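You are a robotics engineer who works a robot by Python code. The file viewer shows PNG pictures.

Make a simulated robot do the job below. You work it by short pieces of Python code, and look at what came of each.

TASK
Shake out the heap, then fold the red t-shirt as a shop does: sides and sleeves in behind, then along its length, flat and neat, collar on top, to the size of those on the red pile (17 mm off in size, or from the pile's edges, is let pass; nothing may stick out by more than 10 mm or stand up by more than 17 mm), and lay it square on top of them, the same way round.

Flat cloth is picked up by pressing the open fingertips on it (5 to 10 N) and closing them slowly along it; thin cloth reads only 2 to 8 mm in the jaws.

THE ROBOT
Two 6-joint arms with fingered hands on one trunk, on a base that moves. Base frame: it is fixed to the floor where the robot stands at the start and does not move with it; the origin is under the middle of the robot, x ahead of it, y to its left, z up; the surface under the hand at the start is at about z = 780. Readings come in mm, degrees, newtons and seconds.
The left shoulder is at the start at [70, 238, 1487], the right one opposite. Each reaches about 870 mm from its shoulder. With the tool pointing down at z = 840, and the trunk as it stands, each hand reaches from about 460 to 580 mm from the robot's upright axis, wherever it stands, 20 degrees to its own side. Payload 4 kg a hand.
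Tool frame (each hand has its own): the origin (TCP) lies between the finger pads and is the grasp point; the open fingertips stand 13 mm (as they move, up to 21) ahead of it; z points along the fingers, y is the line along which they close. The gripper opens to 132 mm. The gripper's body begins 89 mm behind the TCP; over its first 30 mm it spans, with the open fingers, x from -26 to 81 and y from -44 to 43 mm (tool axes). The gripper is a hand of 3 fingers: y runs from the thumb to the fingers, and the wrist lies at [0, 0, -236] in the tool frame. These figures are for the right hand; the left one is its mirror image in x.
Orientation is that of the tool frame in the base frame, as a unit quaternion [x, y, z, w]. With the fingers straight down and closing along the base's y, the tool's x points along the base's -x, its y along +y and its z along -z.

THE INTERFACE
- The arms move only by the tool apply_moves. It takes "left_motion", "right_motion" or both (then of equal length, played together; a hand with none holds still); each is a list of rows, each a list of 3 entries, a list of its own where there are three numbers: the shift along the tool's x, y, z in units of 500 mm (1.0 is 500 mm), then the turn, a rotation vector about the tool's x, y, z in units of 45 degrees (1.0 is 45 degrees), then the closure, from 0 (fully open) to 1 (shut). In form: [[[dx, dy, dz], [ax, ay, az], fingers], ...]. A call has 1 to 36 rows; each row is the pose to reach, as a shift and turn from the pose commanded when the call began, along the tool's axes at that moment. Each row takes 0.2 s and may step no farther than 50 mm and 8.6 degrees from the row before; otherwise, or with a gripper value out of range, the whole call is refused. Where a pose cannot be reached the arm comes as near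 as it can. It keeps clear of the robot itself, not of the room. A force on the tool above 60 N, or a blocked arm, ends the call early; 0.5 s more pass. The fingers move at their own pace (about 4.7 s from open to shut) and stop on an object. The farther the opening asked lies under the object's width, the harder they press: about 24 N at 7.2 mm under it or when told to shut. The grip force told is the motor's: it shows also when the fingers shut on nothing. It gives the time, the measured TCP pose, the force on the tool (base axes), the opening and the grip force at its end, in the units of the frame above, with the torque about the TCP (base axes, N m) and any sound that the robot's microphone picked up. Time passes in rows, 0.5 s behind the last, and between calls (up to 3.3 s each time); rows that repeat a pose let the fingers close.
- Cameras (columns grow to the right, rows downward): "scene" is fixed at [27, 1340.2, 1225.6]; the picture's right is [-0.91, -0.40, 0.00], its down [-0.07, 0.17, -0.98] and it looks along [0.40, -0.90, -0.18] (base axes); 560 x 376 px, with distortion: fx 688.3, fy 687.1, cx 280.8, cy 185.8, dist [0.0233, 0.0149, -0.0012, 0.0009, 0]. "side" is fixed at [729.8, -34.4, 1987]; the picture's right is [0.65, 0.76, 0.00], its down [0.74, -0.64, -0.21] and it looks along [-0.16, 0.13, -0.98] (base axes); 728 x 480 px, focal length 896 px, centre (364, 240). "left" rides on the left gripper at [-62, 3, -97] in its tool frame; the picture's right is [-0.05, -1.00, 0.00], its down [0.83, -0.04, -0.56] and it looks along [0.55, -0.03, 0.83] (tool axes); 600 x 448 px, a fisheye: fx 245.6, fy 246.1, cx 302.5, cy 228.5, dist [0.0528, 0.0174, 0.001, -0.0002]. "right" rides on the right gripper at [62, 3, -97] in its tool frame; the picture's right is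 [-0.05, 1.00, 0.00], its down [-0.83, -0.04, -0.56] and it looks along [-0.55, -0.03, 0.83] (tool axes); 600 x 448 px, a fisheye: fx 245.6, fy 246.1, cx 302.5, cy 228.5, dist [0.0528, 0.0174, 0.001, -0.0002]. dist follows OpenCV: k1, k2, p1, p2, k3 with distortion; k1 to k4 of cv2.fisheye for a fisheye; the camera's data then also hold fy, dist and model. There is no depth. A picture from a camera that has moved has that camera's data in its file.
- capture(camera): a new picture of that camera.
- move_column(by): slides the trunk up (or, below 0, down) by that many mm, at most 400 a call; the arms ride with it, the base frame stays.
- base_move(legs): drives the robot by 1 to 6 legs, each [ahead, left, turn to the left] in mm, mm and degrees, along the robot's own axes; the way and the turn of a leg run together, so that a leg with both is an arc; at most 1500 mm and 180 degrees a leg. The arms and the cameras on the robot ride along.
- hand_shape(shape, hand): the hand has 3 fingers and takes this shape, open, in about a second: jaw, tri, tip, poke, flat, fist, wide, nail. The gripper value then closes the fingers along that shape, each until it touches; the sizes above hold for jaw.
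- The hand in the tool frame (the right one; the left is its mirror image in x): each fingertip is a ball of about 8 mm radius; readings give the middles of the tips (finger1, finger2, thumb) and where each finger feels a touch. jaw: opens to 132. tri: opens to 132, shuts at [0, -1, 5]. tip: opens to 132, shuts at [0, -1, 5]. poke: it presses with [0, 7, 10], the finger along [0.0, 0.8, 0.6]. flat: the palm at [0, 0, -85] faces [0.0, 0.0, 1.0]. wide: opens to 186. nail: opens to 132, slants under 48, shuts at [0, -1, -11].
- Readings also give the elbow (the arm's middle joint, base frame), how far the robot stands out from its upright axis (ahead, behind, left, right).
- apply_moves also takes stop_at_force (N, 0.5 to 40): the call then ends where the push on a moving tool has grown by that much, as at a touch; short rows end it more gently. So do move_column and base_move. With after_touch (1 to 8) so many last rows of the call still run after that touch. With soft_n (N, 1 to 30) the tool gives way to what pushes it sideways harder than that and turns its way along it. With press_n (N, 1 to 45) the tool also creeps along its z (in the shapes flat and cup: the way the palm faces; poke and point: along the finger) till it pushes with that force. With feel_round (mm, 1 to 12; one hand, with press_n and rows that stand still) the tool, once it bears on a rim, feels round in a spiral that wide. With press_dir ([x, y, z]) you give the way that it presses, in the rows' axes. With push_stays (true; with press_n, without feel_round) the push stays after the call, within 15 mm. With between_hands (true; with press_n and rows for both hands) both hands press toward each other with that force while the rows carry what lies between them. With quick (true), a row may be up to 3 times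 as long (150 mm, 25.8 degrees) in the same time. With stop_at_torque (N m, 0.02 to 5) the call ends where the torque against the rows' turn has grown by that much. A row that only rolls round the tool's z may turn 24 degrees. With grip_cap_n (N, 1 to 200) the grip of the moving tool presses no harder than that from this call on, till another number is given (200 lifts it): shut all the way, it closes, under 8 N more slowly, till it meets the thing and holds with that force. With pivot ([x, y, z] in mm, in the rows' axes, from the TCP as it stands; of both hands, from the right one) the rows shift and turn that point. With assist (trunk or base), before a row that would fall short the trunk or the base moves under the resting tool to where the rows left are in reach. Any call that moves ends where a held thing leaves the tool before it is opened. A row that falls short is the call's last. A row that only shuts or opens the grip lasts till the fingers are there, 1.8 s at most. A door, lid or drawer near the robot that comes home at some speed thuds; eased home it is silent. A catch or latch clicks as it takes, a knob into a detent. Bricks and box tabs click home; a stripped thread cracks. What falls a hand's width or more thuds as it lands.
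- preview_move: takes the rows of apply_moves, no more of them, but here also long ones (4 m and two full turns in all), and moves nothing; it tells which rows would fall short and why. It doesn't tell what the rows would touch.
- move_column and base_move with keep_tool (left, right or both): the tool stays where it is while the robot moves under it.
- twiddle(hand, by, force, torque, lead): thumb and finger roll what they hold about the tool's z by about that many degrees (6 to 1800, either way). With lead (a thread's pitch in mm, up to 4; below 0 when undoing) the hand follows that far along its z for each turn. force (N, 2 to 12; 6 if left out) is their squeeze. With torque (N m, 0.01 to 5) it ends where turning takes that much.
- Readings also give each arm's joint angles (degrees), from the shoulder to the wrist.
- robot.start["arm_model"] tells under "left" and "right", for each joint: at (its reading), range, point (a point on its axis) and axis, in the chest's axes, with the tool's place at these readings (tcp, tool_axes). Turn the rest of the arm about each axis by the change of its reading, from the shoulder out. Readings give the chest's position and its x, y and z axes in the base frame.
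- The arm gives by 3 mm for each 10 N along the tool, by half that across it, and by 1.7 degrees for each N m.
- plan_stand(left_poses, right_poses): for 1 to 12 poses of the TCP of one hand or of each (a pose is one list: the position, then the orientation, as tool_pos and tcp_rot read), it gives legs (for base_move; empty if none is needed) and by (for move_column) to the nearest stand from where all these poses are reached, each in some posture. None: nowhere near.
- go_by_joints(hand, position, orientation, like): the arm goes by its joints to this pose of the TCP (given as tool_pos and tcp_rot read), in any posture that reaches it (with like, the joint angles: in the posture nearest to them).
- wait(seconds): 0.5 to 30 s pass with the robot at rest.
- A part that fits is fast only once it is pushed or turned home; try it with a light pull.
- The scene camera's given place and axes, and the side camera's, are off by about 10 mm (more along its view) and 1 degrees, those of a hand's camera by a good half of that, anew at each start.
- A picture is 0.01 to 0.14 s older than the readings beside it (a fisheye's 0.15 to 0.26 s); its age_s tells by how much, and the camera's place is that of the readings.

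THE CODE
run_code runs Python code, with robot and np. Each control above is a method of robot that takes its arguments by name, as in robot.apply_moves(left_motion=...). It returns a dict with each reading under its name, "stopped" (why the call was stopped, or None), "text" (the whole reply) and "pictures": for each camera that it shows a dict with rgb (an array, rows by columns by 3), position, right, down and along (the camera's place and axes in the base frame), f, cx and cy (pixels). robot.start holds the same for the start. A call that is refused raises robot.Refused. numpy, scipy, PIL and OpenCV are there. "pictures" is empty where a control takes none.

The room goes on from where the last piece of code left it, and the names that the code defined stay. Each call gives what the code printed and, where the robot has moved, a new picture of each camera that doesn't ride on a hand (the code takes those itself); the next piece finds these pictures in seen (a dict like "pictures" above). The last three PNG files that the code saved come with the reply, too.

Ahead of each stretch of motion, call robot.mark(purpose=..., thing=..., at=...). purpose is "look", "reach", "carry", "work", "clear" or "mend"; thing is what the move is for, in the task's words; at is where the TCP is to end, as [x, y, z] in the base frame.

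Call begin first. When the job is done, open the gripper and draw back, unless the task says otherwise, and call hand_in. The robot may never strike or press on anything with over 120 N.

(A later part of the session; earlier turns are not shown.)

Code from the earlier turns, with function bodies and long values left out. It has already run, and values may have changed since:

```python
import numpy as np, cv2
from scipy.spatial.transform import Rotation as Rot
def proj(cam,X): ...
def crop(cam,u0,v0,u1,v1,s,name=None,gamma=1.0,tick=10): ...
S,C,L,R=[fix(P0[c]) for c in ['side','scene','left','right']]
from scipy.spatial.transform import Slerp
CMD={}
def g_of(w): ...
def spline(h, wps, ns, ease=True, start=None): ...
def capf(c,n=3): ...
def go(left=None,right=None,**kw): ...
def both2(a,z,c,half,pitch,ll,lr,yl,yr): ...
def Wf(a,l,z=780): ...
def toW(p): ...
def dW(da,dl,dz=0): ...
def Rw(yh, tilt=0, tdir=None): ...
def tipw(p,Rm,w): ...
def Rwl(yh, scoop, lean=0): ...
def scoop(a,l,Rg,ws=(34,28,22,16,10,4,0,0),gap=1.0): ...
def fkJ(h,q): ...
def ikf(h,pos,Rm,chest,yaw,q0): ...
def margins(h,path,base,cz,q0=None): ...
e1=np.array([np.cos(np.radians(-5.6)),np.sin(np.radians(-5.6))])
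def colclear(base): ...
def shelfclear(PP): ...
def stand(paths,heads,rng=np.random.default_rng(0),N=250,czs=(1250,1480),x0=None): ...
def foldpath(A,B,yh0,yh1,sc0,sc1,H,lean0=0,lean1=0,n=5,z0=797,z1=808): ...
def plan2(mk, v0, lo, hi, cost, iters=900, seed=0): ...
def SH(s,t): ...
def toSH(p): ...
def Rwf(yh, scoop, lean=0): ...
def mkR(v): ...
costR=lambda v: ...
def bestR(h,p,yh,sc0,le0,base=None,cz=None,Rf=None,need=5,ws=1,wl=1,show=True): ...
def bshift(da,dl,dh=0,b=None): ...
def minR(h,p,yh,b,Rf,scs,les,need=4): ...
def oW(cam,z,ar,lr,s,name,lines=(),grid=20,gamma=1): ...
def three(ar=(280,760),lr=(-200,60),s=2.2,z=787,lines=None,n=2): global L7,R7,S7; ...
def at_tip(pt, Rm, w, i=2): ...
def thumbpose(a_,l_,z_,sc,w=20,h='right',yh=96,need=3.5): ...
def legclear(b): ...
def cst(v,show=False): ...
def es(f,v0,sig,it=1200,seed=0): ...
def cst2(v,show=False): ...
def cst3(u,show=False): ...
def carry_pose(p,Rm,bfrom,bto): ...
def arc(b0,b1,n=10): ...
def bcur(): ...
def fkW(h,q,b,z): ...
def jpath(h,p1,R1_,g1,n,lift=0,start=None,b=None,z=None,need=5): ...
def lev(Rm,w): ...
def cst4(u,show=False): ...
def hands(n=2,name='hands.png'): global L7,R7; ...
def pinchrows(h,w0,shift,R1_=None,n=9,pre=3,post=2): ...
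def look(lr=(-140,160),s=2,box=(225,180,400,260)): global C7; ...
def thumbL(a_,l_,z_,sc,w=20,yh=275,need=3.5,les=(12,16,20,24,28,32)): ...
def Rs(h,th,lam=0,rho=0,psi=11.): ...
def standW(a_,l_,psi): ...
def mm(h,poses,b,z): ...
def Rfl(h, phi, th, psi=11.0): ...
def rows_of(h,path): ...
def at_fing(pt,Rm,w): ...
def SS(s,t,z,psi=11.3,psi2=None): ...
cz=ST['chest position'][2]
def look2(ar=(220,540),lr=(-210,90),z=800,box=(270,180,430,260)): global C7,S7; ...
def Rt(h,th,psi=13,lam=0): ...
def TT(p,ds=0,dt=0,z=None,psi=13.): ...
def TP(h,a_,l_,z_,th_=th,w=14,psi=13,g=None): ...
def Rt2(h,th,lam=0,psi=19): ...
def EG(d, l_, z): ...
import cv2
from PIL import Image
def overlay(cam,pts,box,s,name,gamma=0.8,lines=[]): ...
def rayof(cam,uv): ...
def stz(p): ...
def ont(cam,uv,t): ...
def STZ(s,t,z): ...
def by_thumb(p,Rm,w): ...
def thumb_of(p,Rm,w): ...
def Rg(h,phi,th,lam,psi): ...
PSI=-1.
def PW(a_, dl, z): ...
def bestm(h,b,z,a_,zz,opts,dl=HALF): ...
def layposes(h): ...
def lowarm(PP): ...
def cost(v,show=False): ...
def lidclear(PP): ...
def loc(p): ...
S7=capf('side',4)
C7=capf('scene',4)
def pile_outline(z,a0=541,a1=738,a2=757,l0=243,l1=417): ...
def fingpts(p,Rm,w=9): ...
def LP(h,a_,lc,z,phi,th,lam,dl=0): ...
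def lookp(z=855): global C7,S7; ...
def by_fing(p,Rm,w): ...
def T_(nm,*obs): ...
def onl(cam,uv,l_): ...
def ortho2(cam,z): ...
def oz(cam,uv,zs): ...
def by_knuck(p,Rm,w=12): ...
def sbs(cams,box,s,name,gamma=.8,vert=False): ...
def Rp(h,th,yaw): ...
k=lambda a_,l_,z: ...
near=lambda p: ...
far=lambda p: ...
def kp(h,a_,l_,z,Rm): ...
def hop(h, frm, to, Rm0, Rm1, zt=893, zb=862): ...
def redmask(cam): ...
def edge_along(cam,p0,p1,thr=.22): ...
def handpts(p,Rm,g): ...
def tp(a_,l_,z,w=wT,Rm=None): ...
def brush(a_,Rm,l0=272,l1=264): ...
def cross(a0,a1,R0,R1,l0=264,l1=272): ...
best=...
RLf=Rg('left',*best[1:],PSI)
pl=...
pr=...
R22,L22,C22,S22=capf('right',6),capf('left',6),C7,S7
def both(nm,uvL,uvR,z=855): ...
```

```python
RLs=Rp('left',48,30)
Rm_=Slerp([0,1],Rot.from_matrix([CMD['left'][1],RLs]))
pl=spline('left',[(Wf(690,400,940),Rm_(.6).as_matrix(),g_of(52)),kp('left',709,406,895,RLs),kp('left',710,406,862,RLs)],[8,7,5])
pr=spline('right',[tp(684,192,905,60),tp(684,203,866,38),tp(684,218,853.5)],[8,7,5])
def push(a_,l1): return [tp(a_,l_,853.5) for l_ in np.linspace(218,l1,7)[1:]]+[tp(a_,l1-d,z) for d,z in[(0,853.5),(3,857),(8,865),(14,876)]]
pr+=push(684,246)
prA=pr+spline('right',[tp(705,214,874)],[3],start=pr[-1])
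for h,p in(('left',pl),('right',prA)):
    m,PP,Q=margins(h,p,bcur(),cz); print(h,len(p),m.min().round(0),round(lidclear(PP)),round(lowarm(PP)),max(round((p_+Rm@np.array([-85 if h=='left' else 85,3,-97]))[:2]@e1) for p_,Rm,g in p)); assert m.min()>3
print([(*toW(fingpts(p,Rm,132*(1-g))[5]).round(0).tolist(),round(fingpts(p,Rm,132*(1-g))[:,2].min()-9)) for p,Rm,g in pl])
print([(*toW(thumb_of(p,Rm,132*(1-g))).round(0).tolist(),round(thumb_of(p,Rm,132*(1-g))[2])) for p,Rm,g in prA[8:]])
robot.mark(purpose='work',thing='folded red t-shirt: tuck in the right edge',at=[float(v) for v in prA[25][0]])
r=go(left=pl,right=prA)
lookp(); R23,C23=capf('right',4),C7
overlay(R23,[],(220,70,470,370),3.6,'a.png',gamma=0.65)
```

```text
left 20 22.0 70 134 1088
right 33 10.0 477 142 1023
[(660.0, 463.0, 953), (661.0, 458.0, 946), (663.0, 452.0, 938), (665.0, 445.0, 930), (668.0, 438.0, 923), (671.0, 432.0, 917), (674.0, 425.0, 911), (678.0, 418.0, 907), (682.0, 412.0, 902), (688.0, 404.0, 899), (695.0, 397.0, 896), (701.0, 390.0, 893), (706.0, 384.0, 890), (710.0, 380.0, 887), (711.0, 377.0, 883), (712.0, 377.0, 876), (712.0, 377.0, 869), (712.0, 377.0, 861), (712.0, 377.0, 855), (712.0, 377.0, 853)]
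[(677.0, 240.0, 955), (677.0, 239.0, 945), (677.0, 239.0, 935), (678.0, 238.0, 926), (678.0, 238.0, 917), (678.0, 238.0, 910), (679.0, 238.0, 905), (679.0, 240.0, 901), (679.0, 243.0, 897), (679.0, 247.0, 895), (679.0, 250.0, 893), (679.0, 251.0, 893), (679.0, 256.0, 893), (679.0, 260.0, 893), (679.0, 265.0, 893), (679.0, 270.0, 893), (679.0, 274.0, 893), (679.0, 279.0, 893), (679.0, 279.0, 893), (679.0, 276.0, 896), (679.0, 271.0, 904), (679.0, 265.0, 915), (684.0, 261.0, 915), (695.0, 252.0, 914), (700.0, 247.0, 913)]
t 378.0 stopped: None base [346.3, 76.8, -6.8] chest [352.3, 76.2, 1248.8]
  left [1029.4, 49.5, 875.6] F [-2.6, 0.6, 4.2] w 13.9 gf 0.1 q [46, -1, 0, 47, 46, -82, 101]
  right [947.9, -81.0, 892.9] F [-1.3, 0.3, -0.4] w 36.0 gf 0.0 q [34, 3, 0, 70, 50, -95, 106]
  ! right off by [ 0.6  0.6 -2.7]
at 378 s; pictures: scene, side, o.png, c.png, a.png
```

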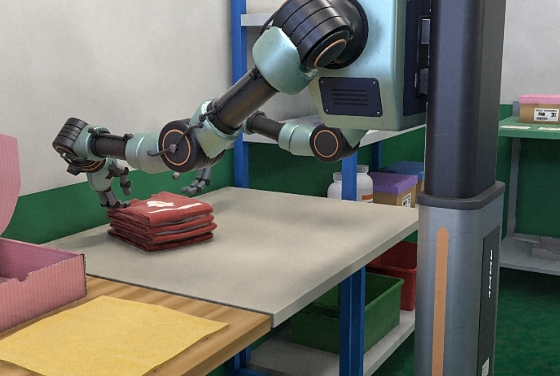

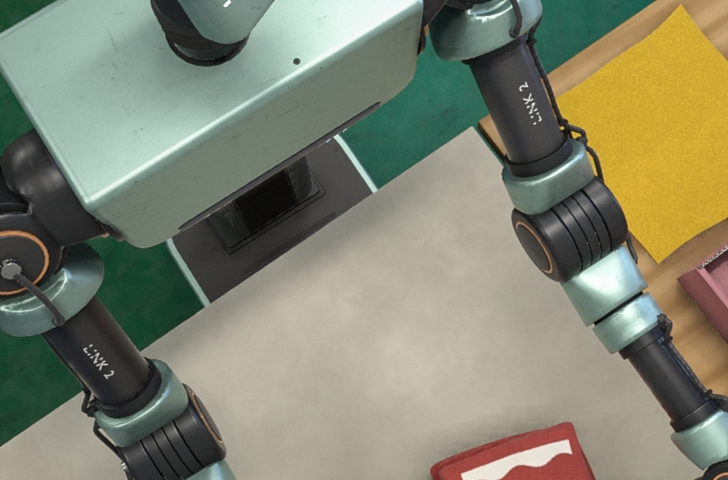

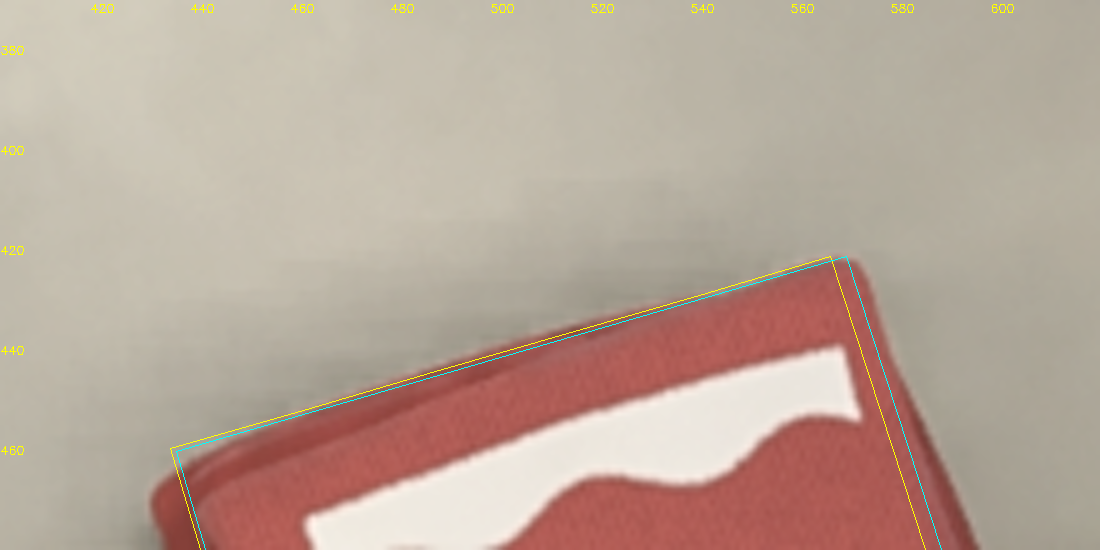

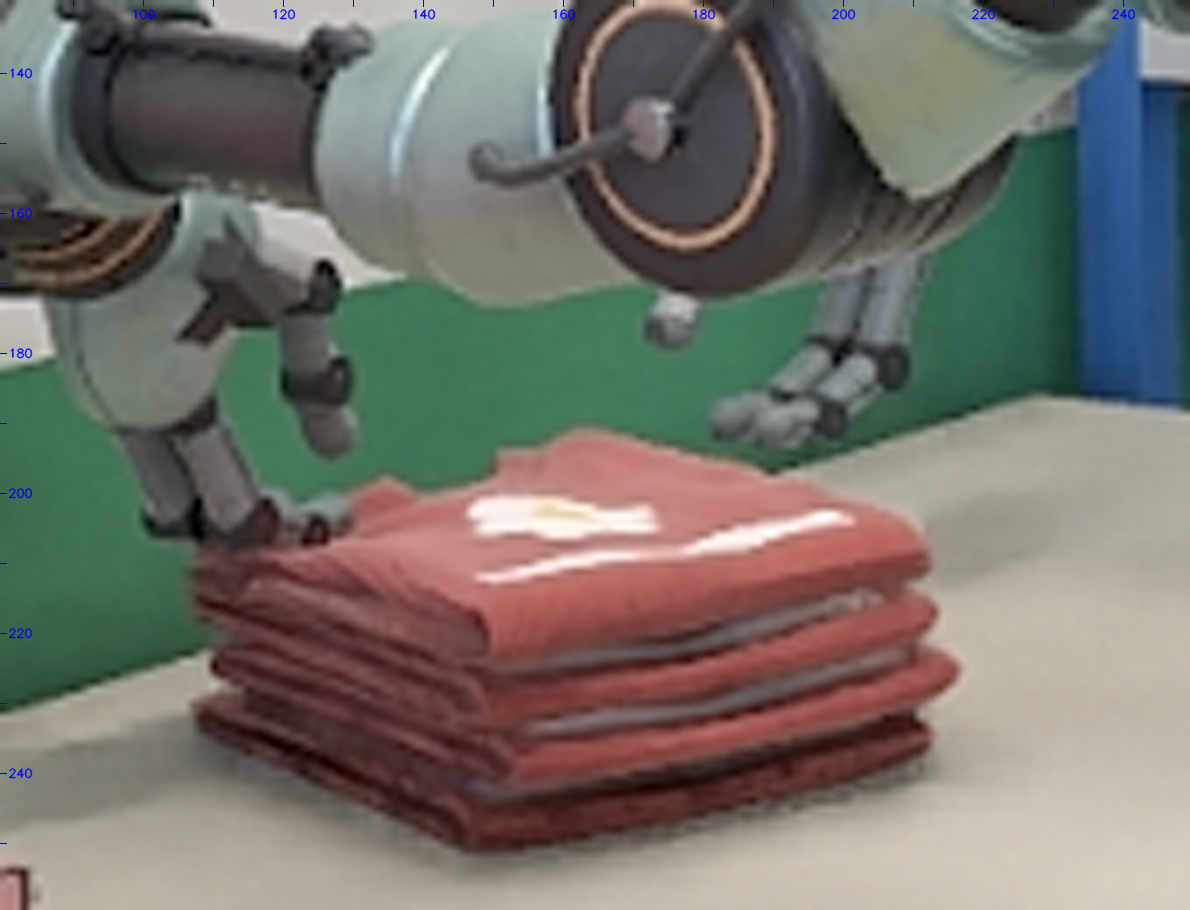

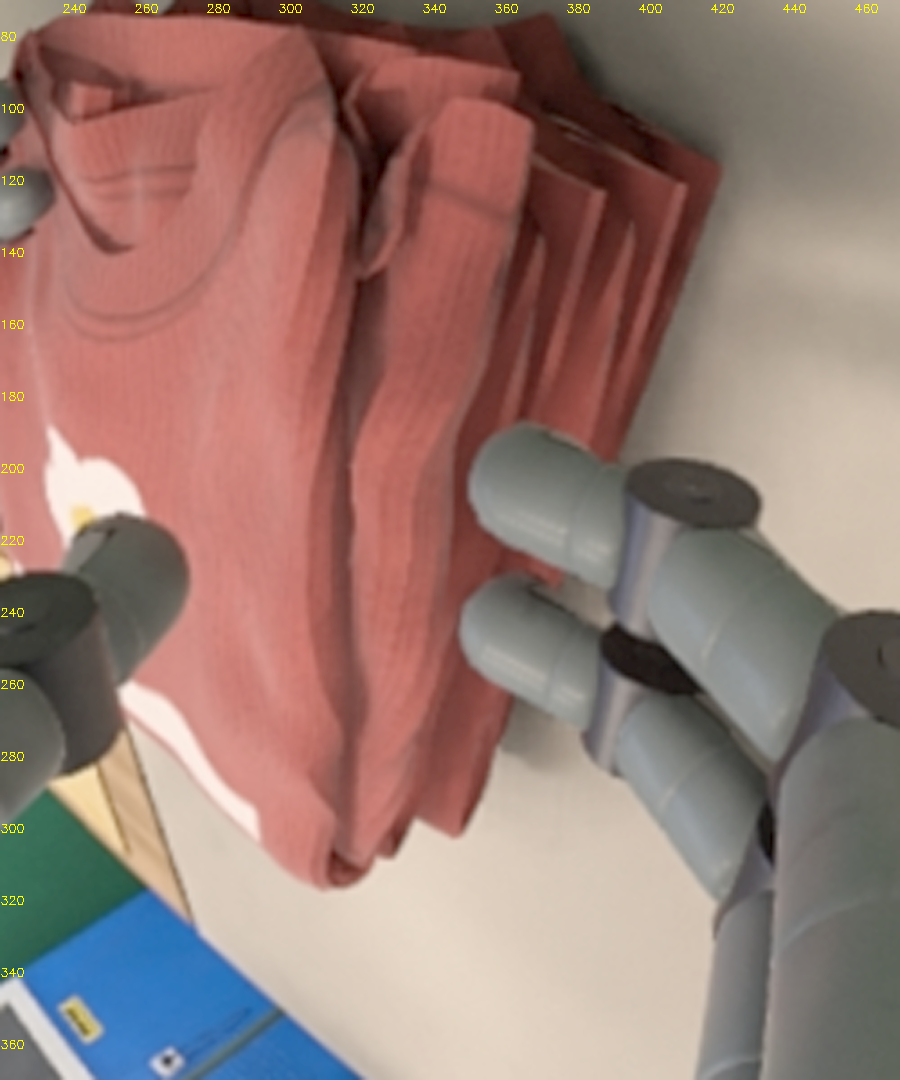

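```python
for uv in [(367,104),(364,128),(357,155),(351,180),(346,200),(344,230),(339,255),(333,285),(322,308)]: print('hem',uv,oz(R23,uv,(846,850,854)))
for uv in [(318,125),(317,160),(314,190),(313,230),(314,270),(312,300)]: print('top',uv,oz(R23,uv,(862,868)))
print('pile',[oz(R23,uv,(826,833)) for uv in [(387,122),(371,175)]])
for uv in [(163,190.7),(172,192.3),(180,194.3),(186,195.7),(192,198),(198,200)]: print(uv,[onl(C23,uv,l_) for l_ in (255,265,275)])
```

```text
hem (367, 104) [(753.0, 239.0, 846), (754.0, 236.0, 850), (755.0, 234.0, 854)]
hem (364, 128) [(740.0, 239.0, 846), (742.0, 236.0, 850), (743.0, 233.0, 854)]
hem (357, 155) [(724.0, 240.0, 846), (726.0, 237.0, 850), (728.0, 235.0, 854)]
hem (351, 180) [(707.0, 241.0, 846), (709.0, 238.0, 850), (712.0, 236.0, 854)]
hem (346, 200) [(691.0, 242.0, 846), (694.0, 239.0, 850), (698.0, 237.0, 854)]
hem (344, 230) [(668.0, 239.0, 846), (672.0, 237.0, 850), (676.0, 234.0, 854)]
hem (339, 255) [(642.0, 239.0, 846), (647.0, 236.0, 850), (652.0, 234.0, 854)]
hem (333, 285) [(604.0, 238.0, 846), (610.0, 236.0, 850), (617.0, 233.0, 854)]
hem (322, 308) [(556.0, 245.0, 846), (564.0, 242.0, 850), (572.0, 239.0, 854)]
top (318, 125) [(739.0, 257.0, 862), (741.0, 251.0, 868)]
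top (317, 160) [(718.0, 256.0, 862), (722.0, 250.0, 868)]
top (314, 190) [(698.0, 256.0, 862), (703.0, 250.0, 868)]
top (313, 230) [(666.0, 254.0, 862), (673.0, 248.0, 868)]
top (314, 270) [(628.0, 249.0, 862), (637.0, 243.0, 868)]
top (312, 300) [(586.0, 246.0, 862), (598.0, 241.0, 868)]
pile [[(742.0, 237.0, 826), (744.0, 233.0, 833)], [(705.0, 240.0, 826), (709.0, 236.0, 833)]]
(163, 190.7) [(751.0, 255.0, 868), (734.0, 265.0, 872), (718.0, 275.0, 876)]
(172, 192.3) [(709.0, 255.0, 871), (694.0, 265.0, 875), (678.0, 275.0, 879)]
(180, 194.3) [(674.0, 255.0, 871), (659.0, 265.0, 875), (643.0, 275.0, 879)]
(186, 195.7) [(648.0, 255.0, 872), (633.0, 265.0, 876), (618.0, 275.0, 880)]
(192, 198) [(623.0, 255.0, 870), (608.0, 265.0, 874), (593.0, 275.0, 878)]
(198, 200) [(598.0, 255.0, 870), (584.0, 265.0, 873), (569.0, 275.0, 877)]
at 378 s; pictures: none, as the robot has not moved
```

```python
RLe=Rg('left',40,22,12,PSI); RRe=Rg('right',14,52,-6,PSI)
Rm_=Slerp([0,1],Rot.from_matrix([RLs,RLe]))
pl=[kp('left',710,406,z,RLs) for z in(868,880,893)]
pl+=spline('left',[(Wf(680,410,965),Rm_(.45).as_matrix(),g_of(58)),(Wf(600,435,1030),RLe,0.)],[8,13],start=pl[-1])
pr=spline('right',[(Wf(690,200,945),Rg('right',6,50,-8,PSI),g_of(76)),(Wf(650,160,1015),RRe,0.)],[9,15])
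for h,p in(('left',pl),('right',pr)):
    m,PP,Q=margins(h,p,bcur(),cz); print(h,len(p),m.round(0),round(lidclear(PP)),round(lowarm(PP)),[round(fingpts(p_,Rm,132*(1-g))[:,2].min()-9) for p_,Rm,g in p[:8]]); assert m.min()>3
robot.mark(purpose='clear',thing='folded red t-shirt on the pile',at=[float(v) for v in pr[-1][0]])
r=go(left=pl,right=pr)
lookp(); R24,L24,C24,S24=capf('right',6),capf('left',6),C7,S7
Image.fromarray(np.hstack([ortho2(L24,855),ortho2(R24,855)])).save('a.png')
hands(); crop(C24,100,180,225,255,11,'c.png',gamma=.8)
```

```text
left 24 [23. 26. 28. 29. 28. 27. 26. 25. 25. 24. 24. 24. 24. 24. 24. 24. 24. 25.
 25. 26. 27. 27. 25. 25.] 70 120 [859, 871, 884, 884, 889, 895, 902, 908]
right 24 [20. 20. 19. 19. 18. 18. 18. 17. 17. 17. 17. 17. 17. 17. 16. 16. 17. 17.
 17. 17. 17. 17. 18. 18.] 513 138 [866, 869, 874, 878, 882, 887, 891, 895]
t 383.2 stopped: None base [346.3, 76.8, -6.8] chest [351.9, 76.4, 1248.8]
  left [937.1, 151.2, 1029.2] F [-1.5, 0.5, -0.4] w 131.5 gf 0.2 q [17, 13, 0, 119, 47, -86, 86]
  right [873.2, -121.0, 1012.5] F [-1.3, -0.1, -0.5] w 131.0 gf 0.1 q [23, 16, 0, 108, 64, -97, 124]
  ! right off by [ 1.2  0.2 -2.5]
at 383 s; pictures: scene, side, a.png, hands.png, c.png
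```

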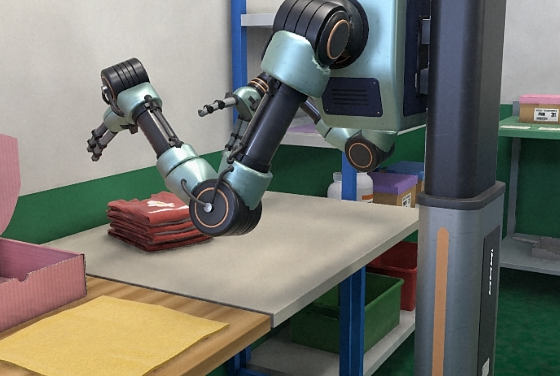

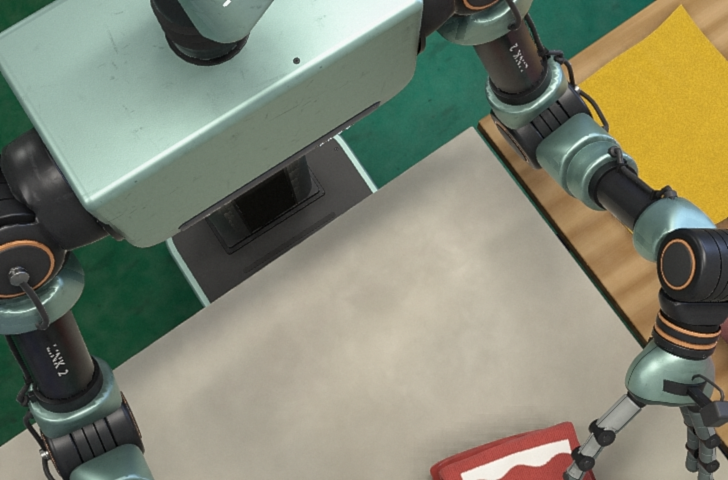

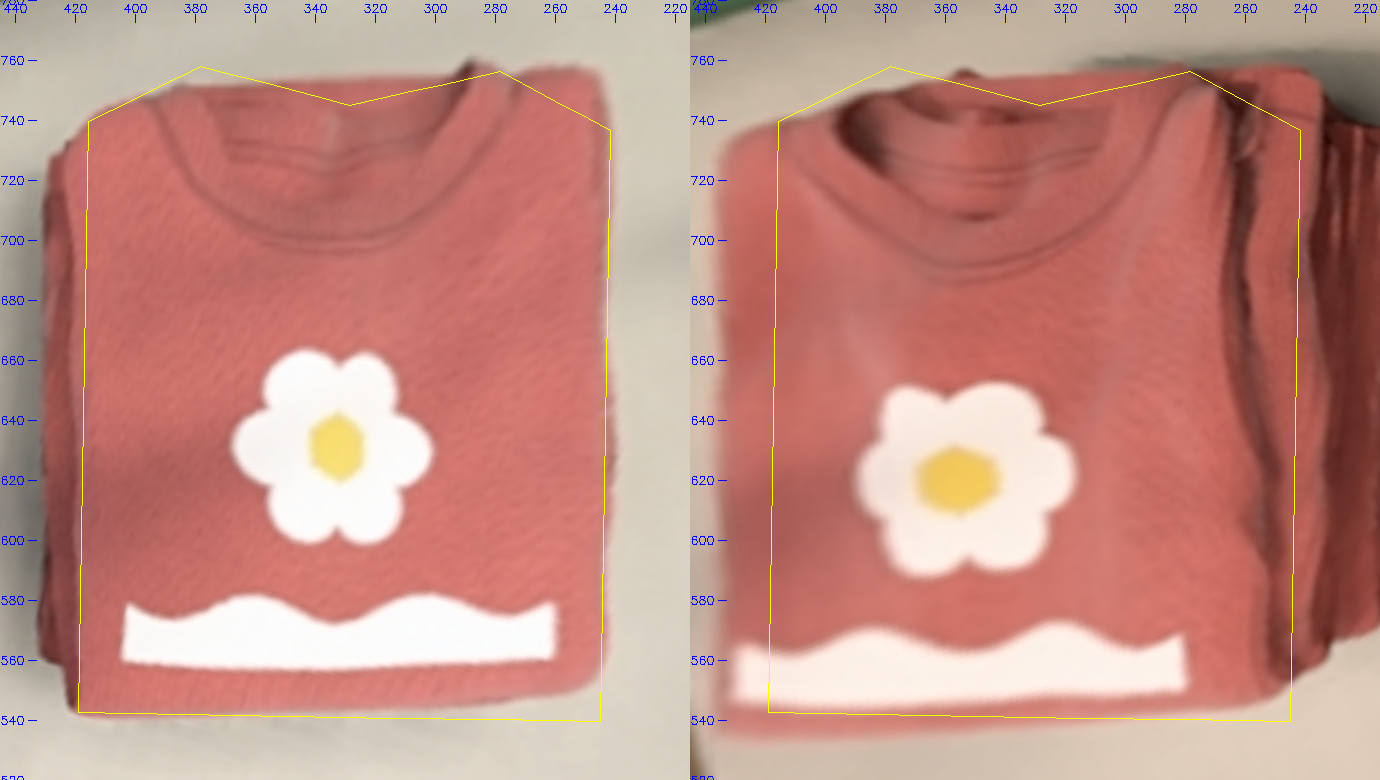

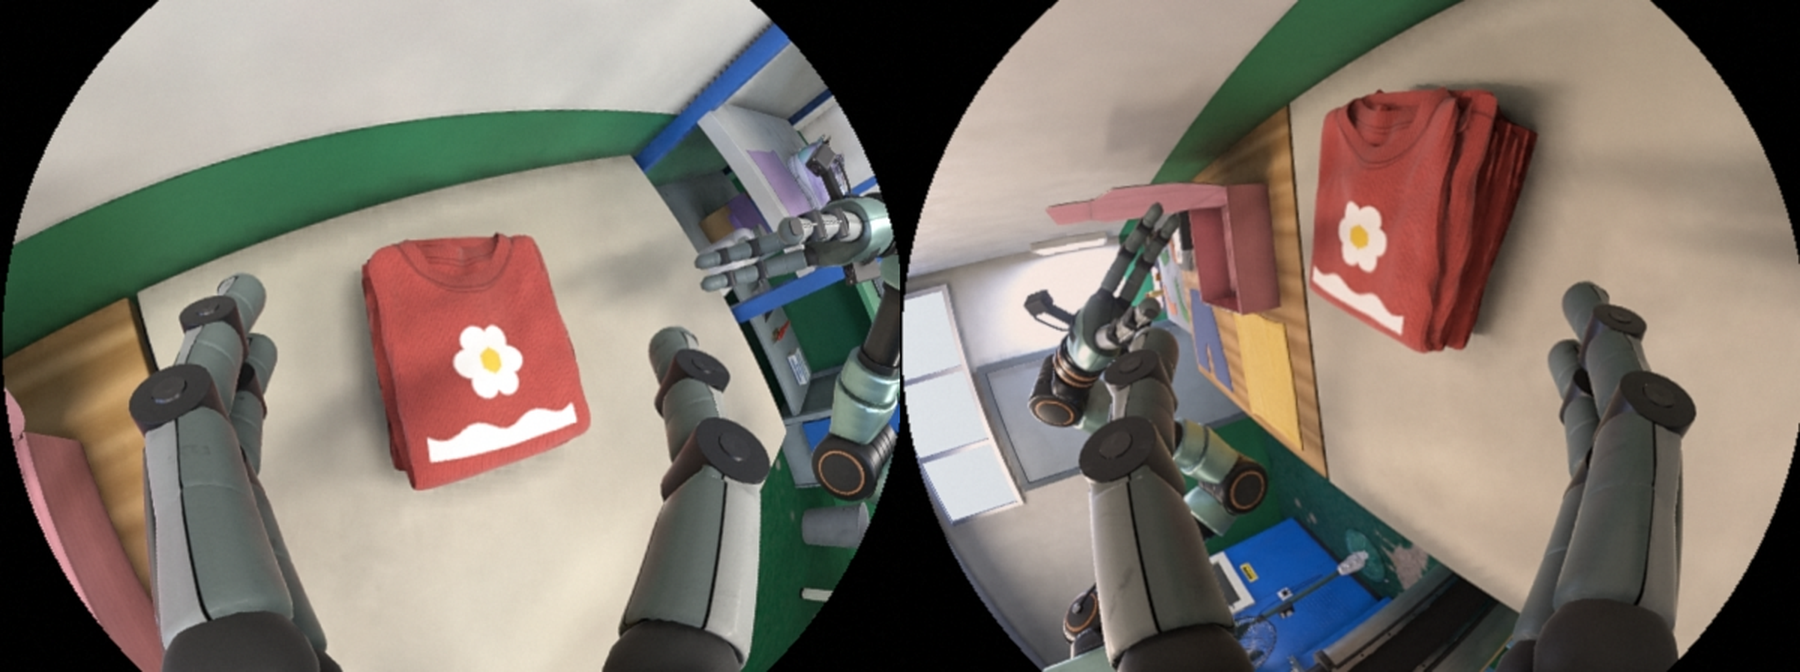

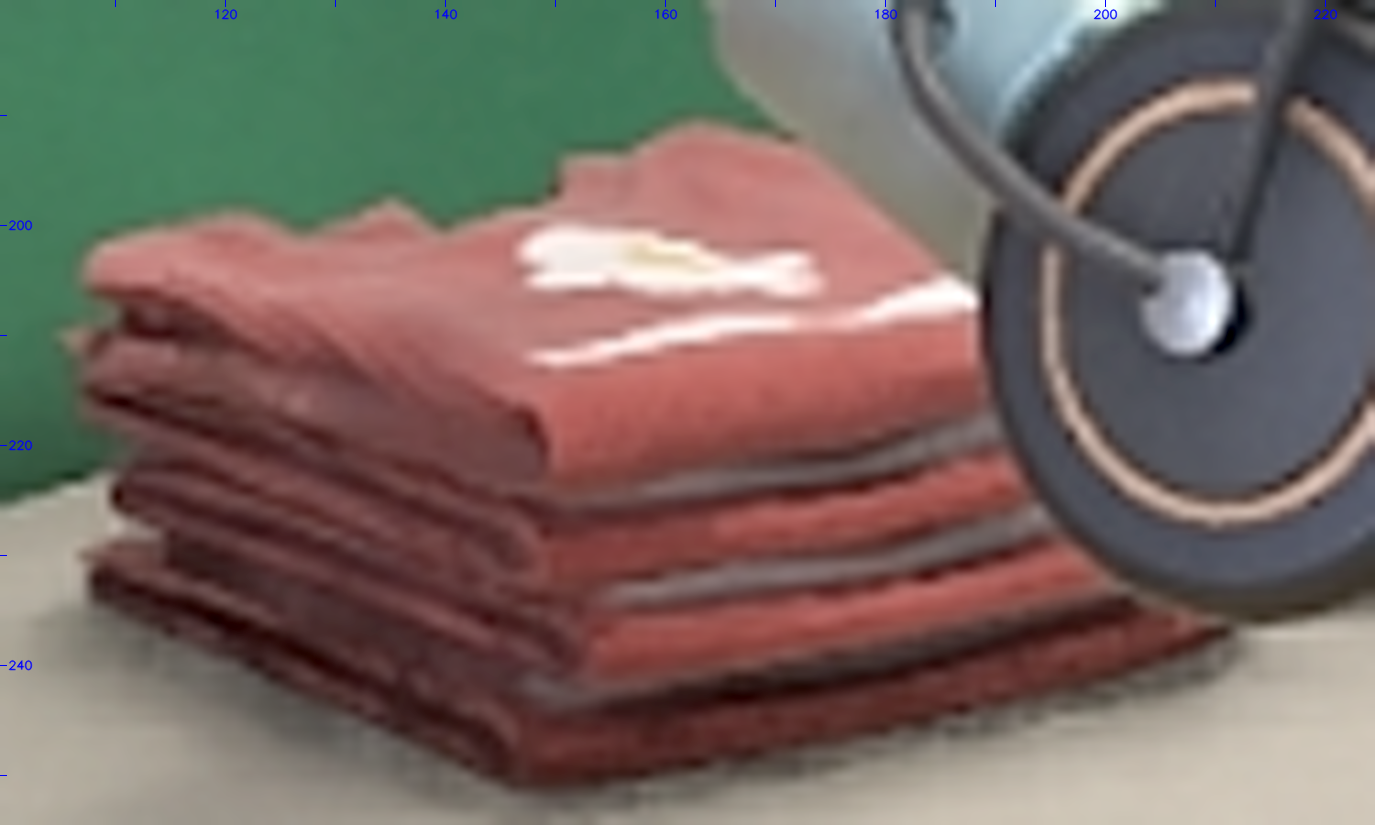

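```python
def viaL(a_,l_,zs): return oz(L24,tuple(proj(L24,np.array([Wf(a_,l_,855)]))[0]),zs)
def viaR(a_,l_,zs): return oz(R24,tuple(proj(R24,np.array([Wf(a_,l_,855)]))[0]),zs)
print('left',[viaL(a_,l_,(848,)) for a_,l_ in[(728,428),(705,430),(660,429),(610,429)]])
print('right',[viaR(a_,l_,(847,)) for a_,l_ in[(750,235),(720,236),(690,239),(650,233),(610,234),(570,240)]])
print('fold',[oz(S24,uv,(853,)) for uv in[(568,421),(520,436),(470,456),(441,469)]])
print('far',viaL(752,385,(855,)),viaL(755,320,(850,)),viaL(760,287,(855,)),viaL(758,255,(848,)))
print('left ridge',[onl(R24,tuple(proj(R24,np.array([Wf(a_,l_,855)]))[0]),410) for a_,l_ in[(722,435),(690,436),(650,434),(600,434),(565,435)]])
print('right ridge',[onl(C24,uv,265) for uv in[(163,190.5),(171,191.8)]])
Image.fromarray(np.vstack([np.hstack([C['rgb'],C24['rgb']]),np.hstack([cv2.resize(S['rgb'],(560,369)),cv2.resize(S24['rgb'],(560,369))])])).save('a.png')
```

```text
left [[(732.0, 427.0, 848)], [(708.0, 429.0, 848)], [(662.0, 428.0, 848)], [(611.0, 428.0, 848)]]
right [[(751.0, 240.0, 847)], [(720.0, 241.0, 847)], [(689.0, 244.0, 847)], [(648.0, 238.0, 847)], [(607.0, 239.0, 847)], [(565.0, 245.0, 847)]]
fold [[(542.0, 418.0, 853)], [(543.0, 355.0, 853)], [(548.0, 288.0, 853)], [(552.0, 249.0, 853)]]
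far [(752.0, 385.0, 855)] [(758.0, 317.0, 850)] [(760.0, 287.0, 855)] [(763.0, 249.0, 848)]
left ridge [(721.0, 410.0, 871), (691.0, 410.0, 872), (654.0, 410.0, 871), (608.0, 410.0, 871), (575.0, 410.0, 871)]
right ridge [(734.0, 265.0, 873), (698.0, 265.0, 875)]
at 383 s; pictures: a.png
```

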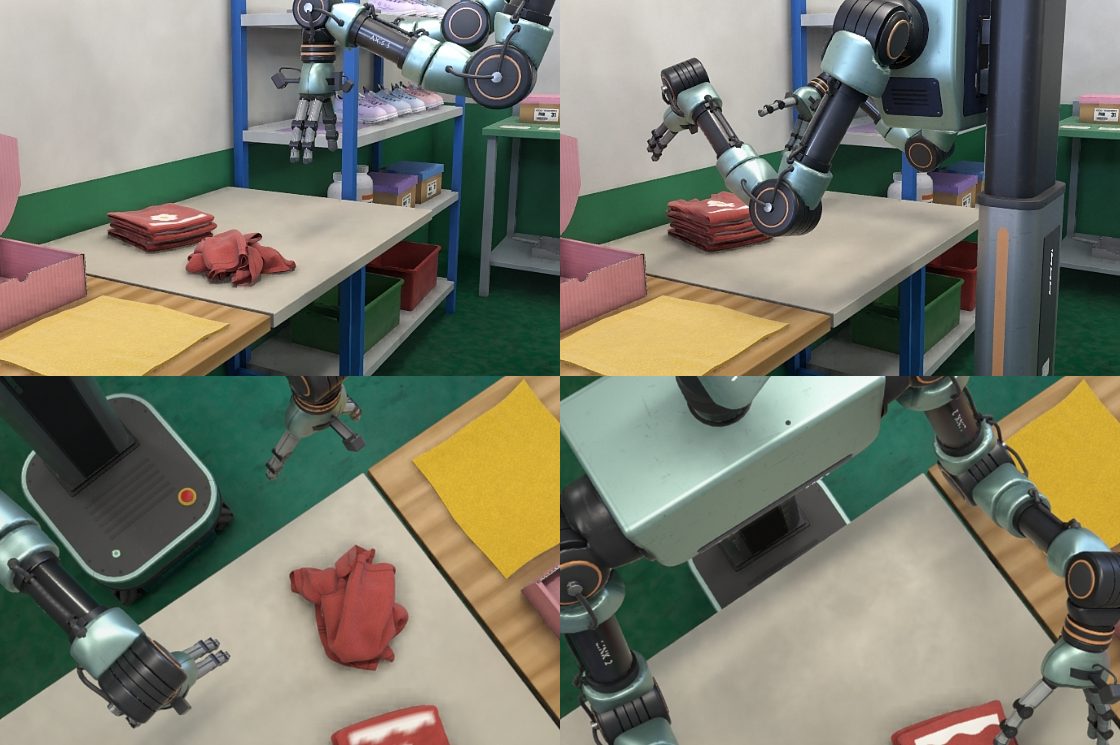

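Request:
hand_in()

```text
Handed in.
```

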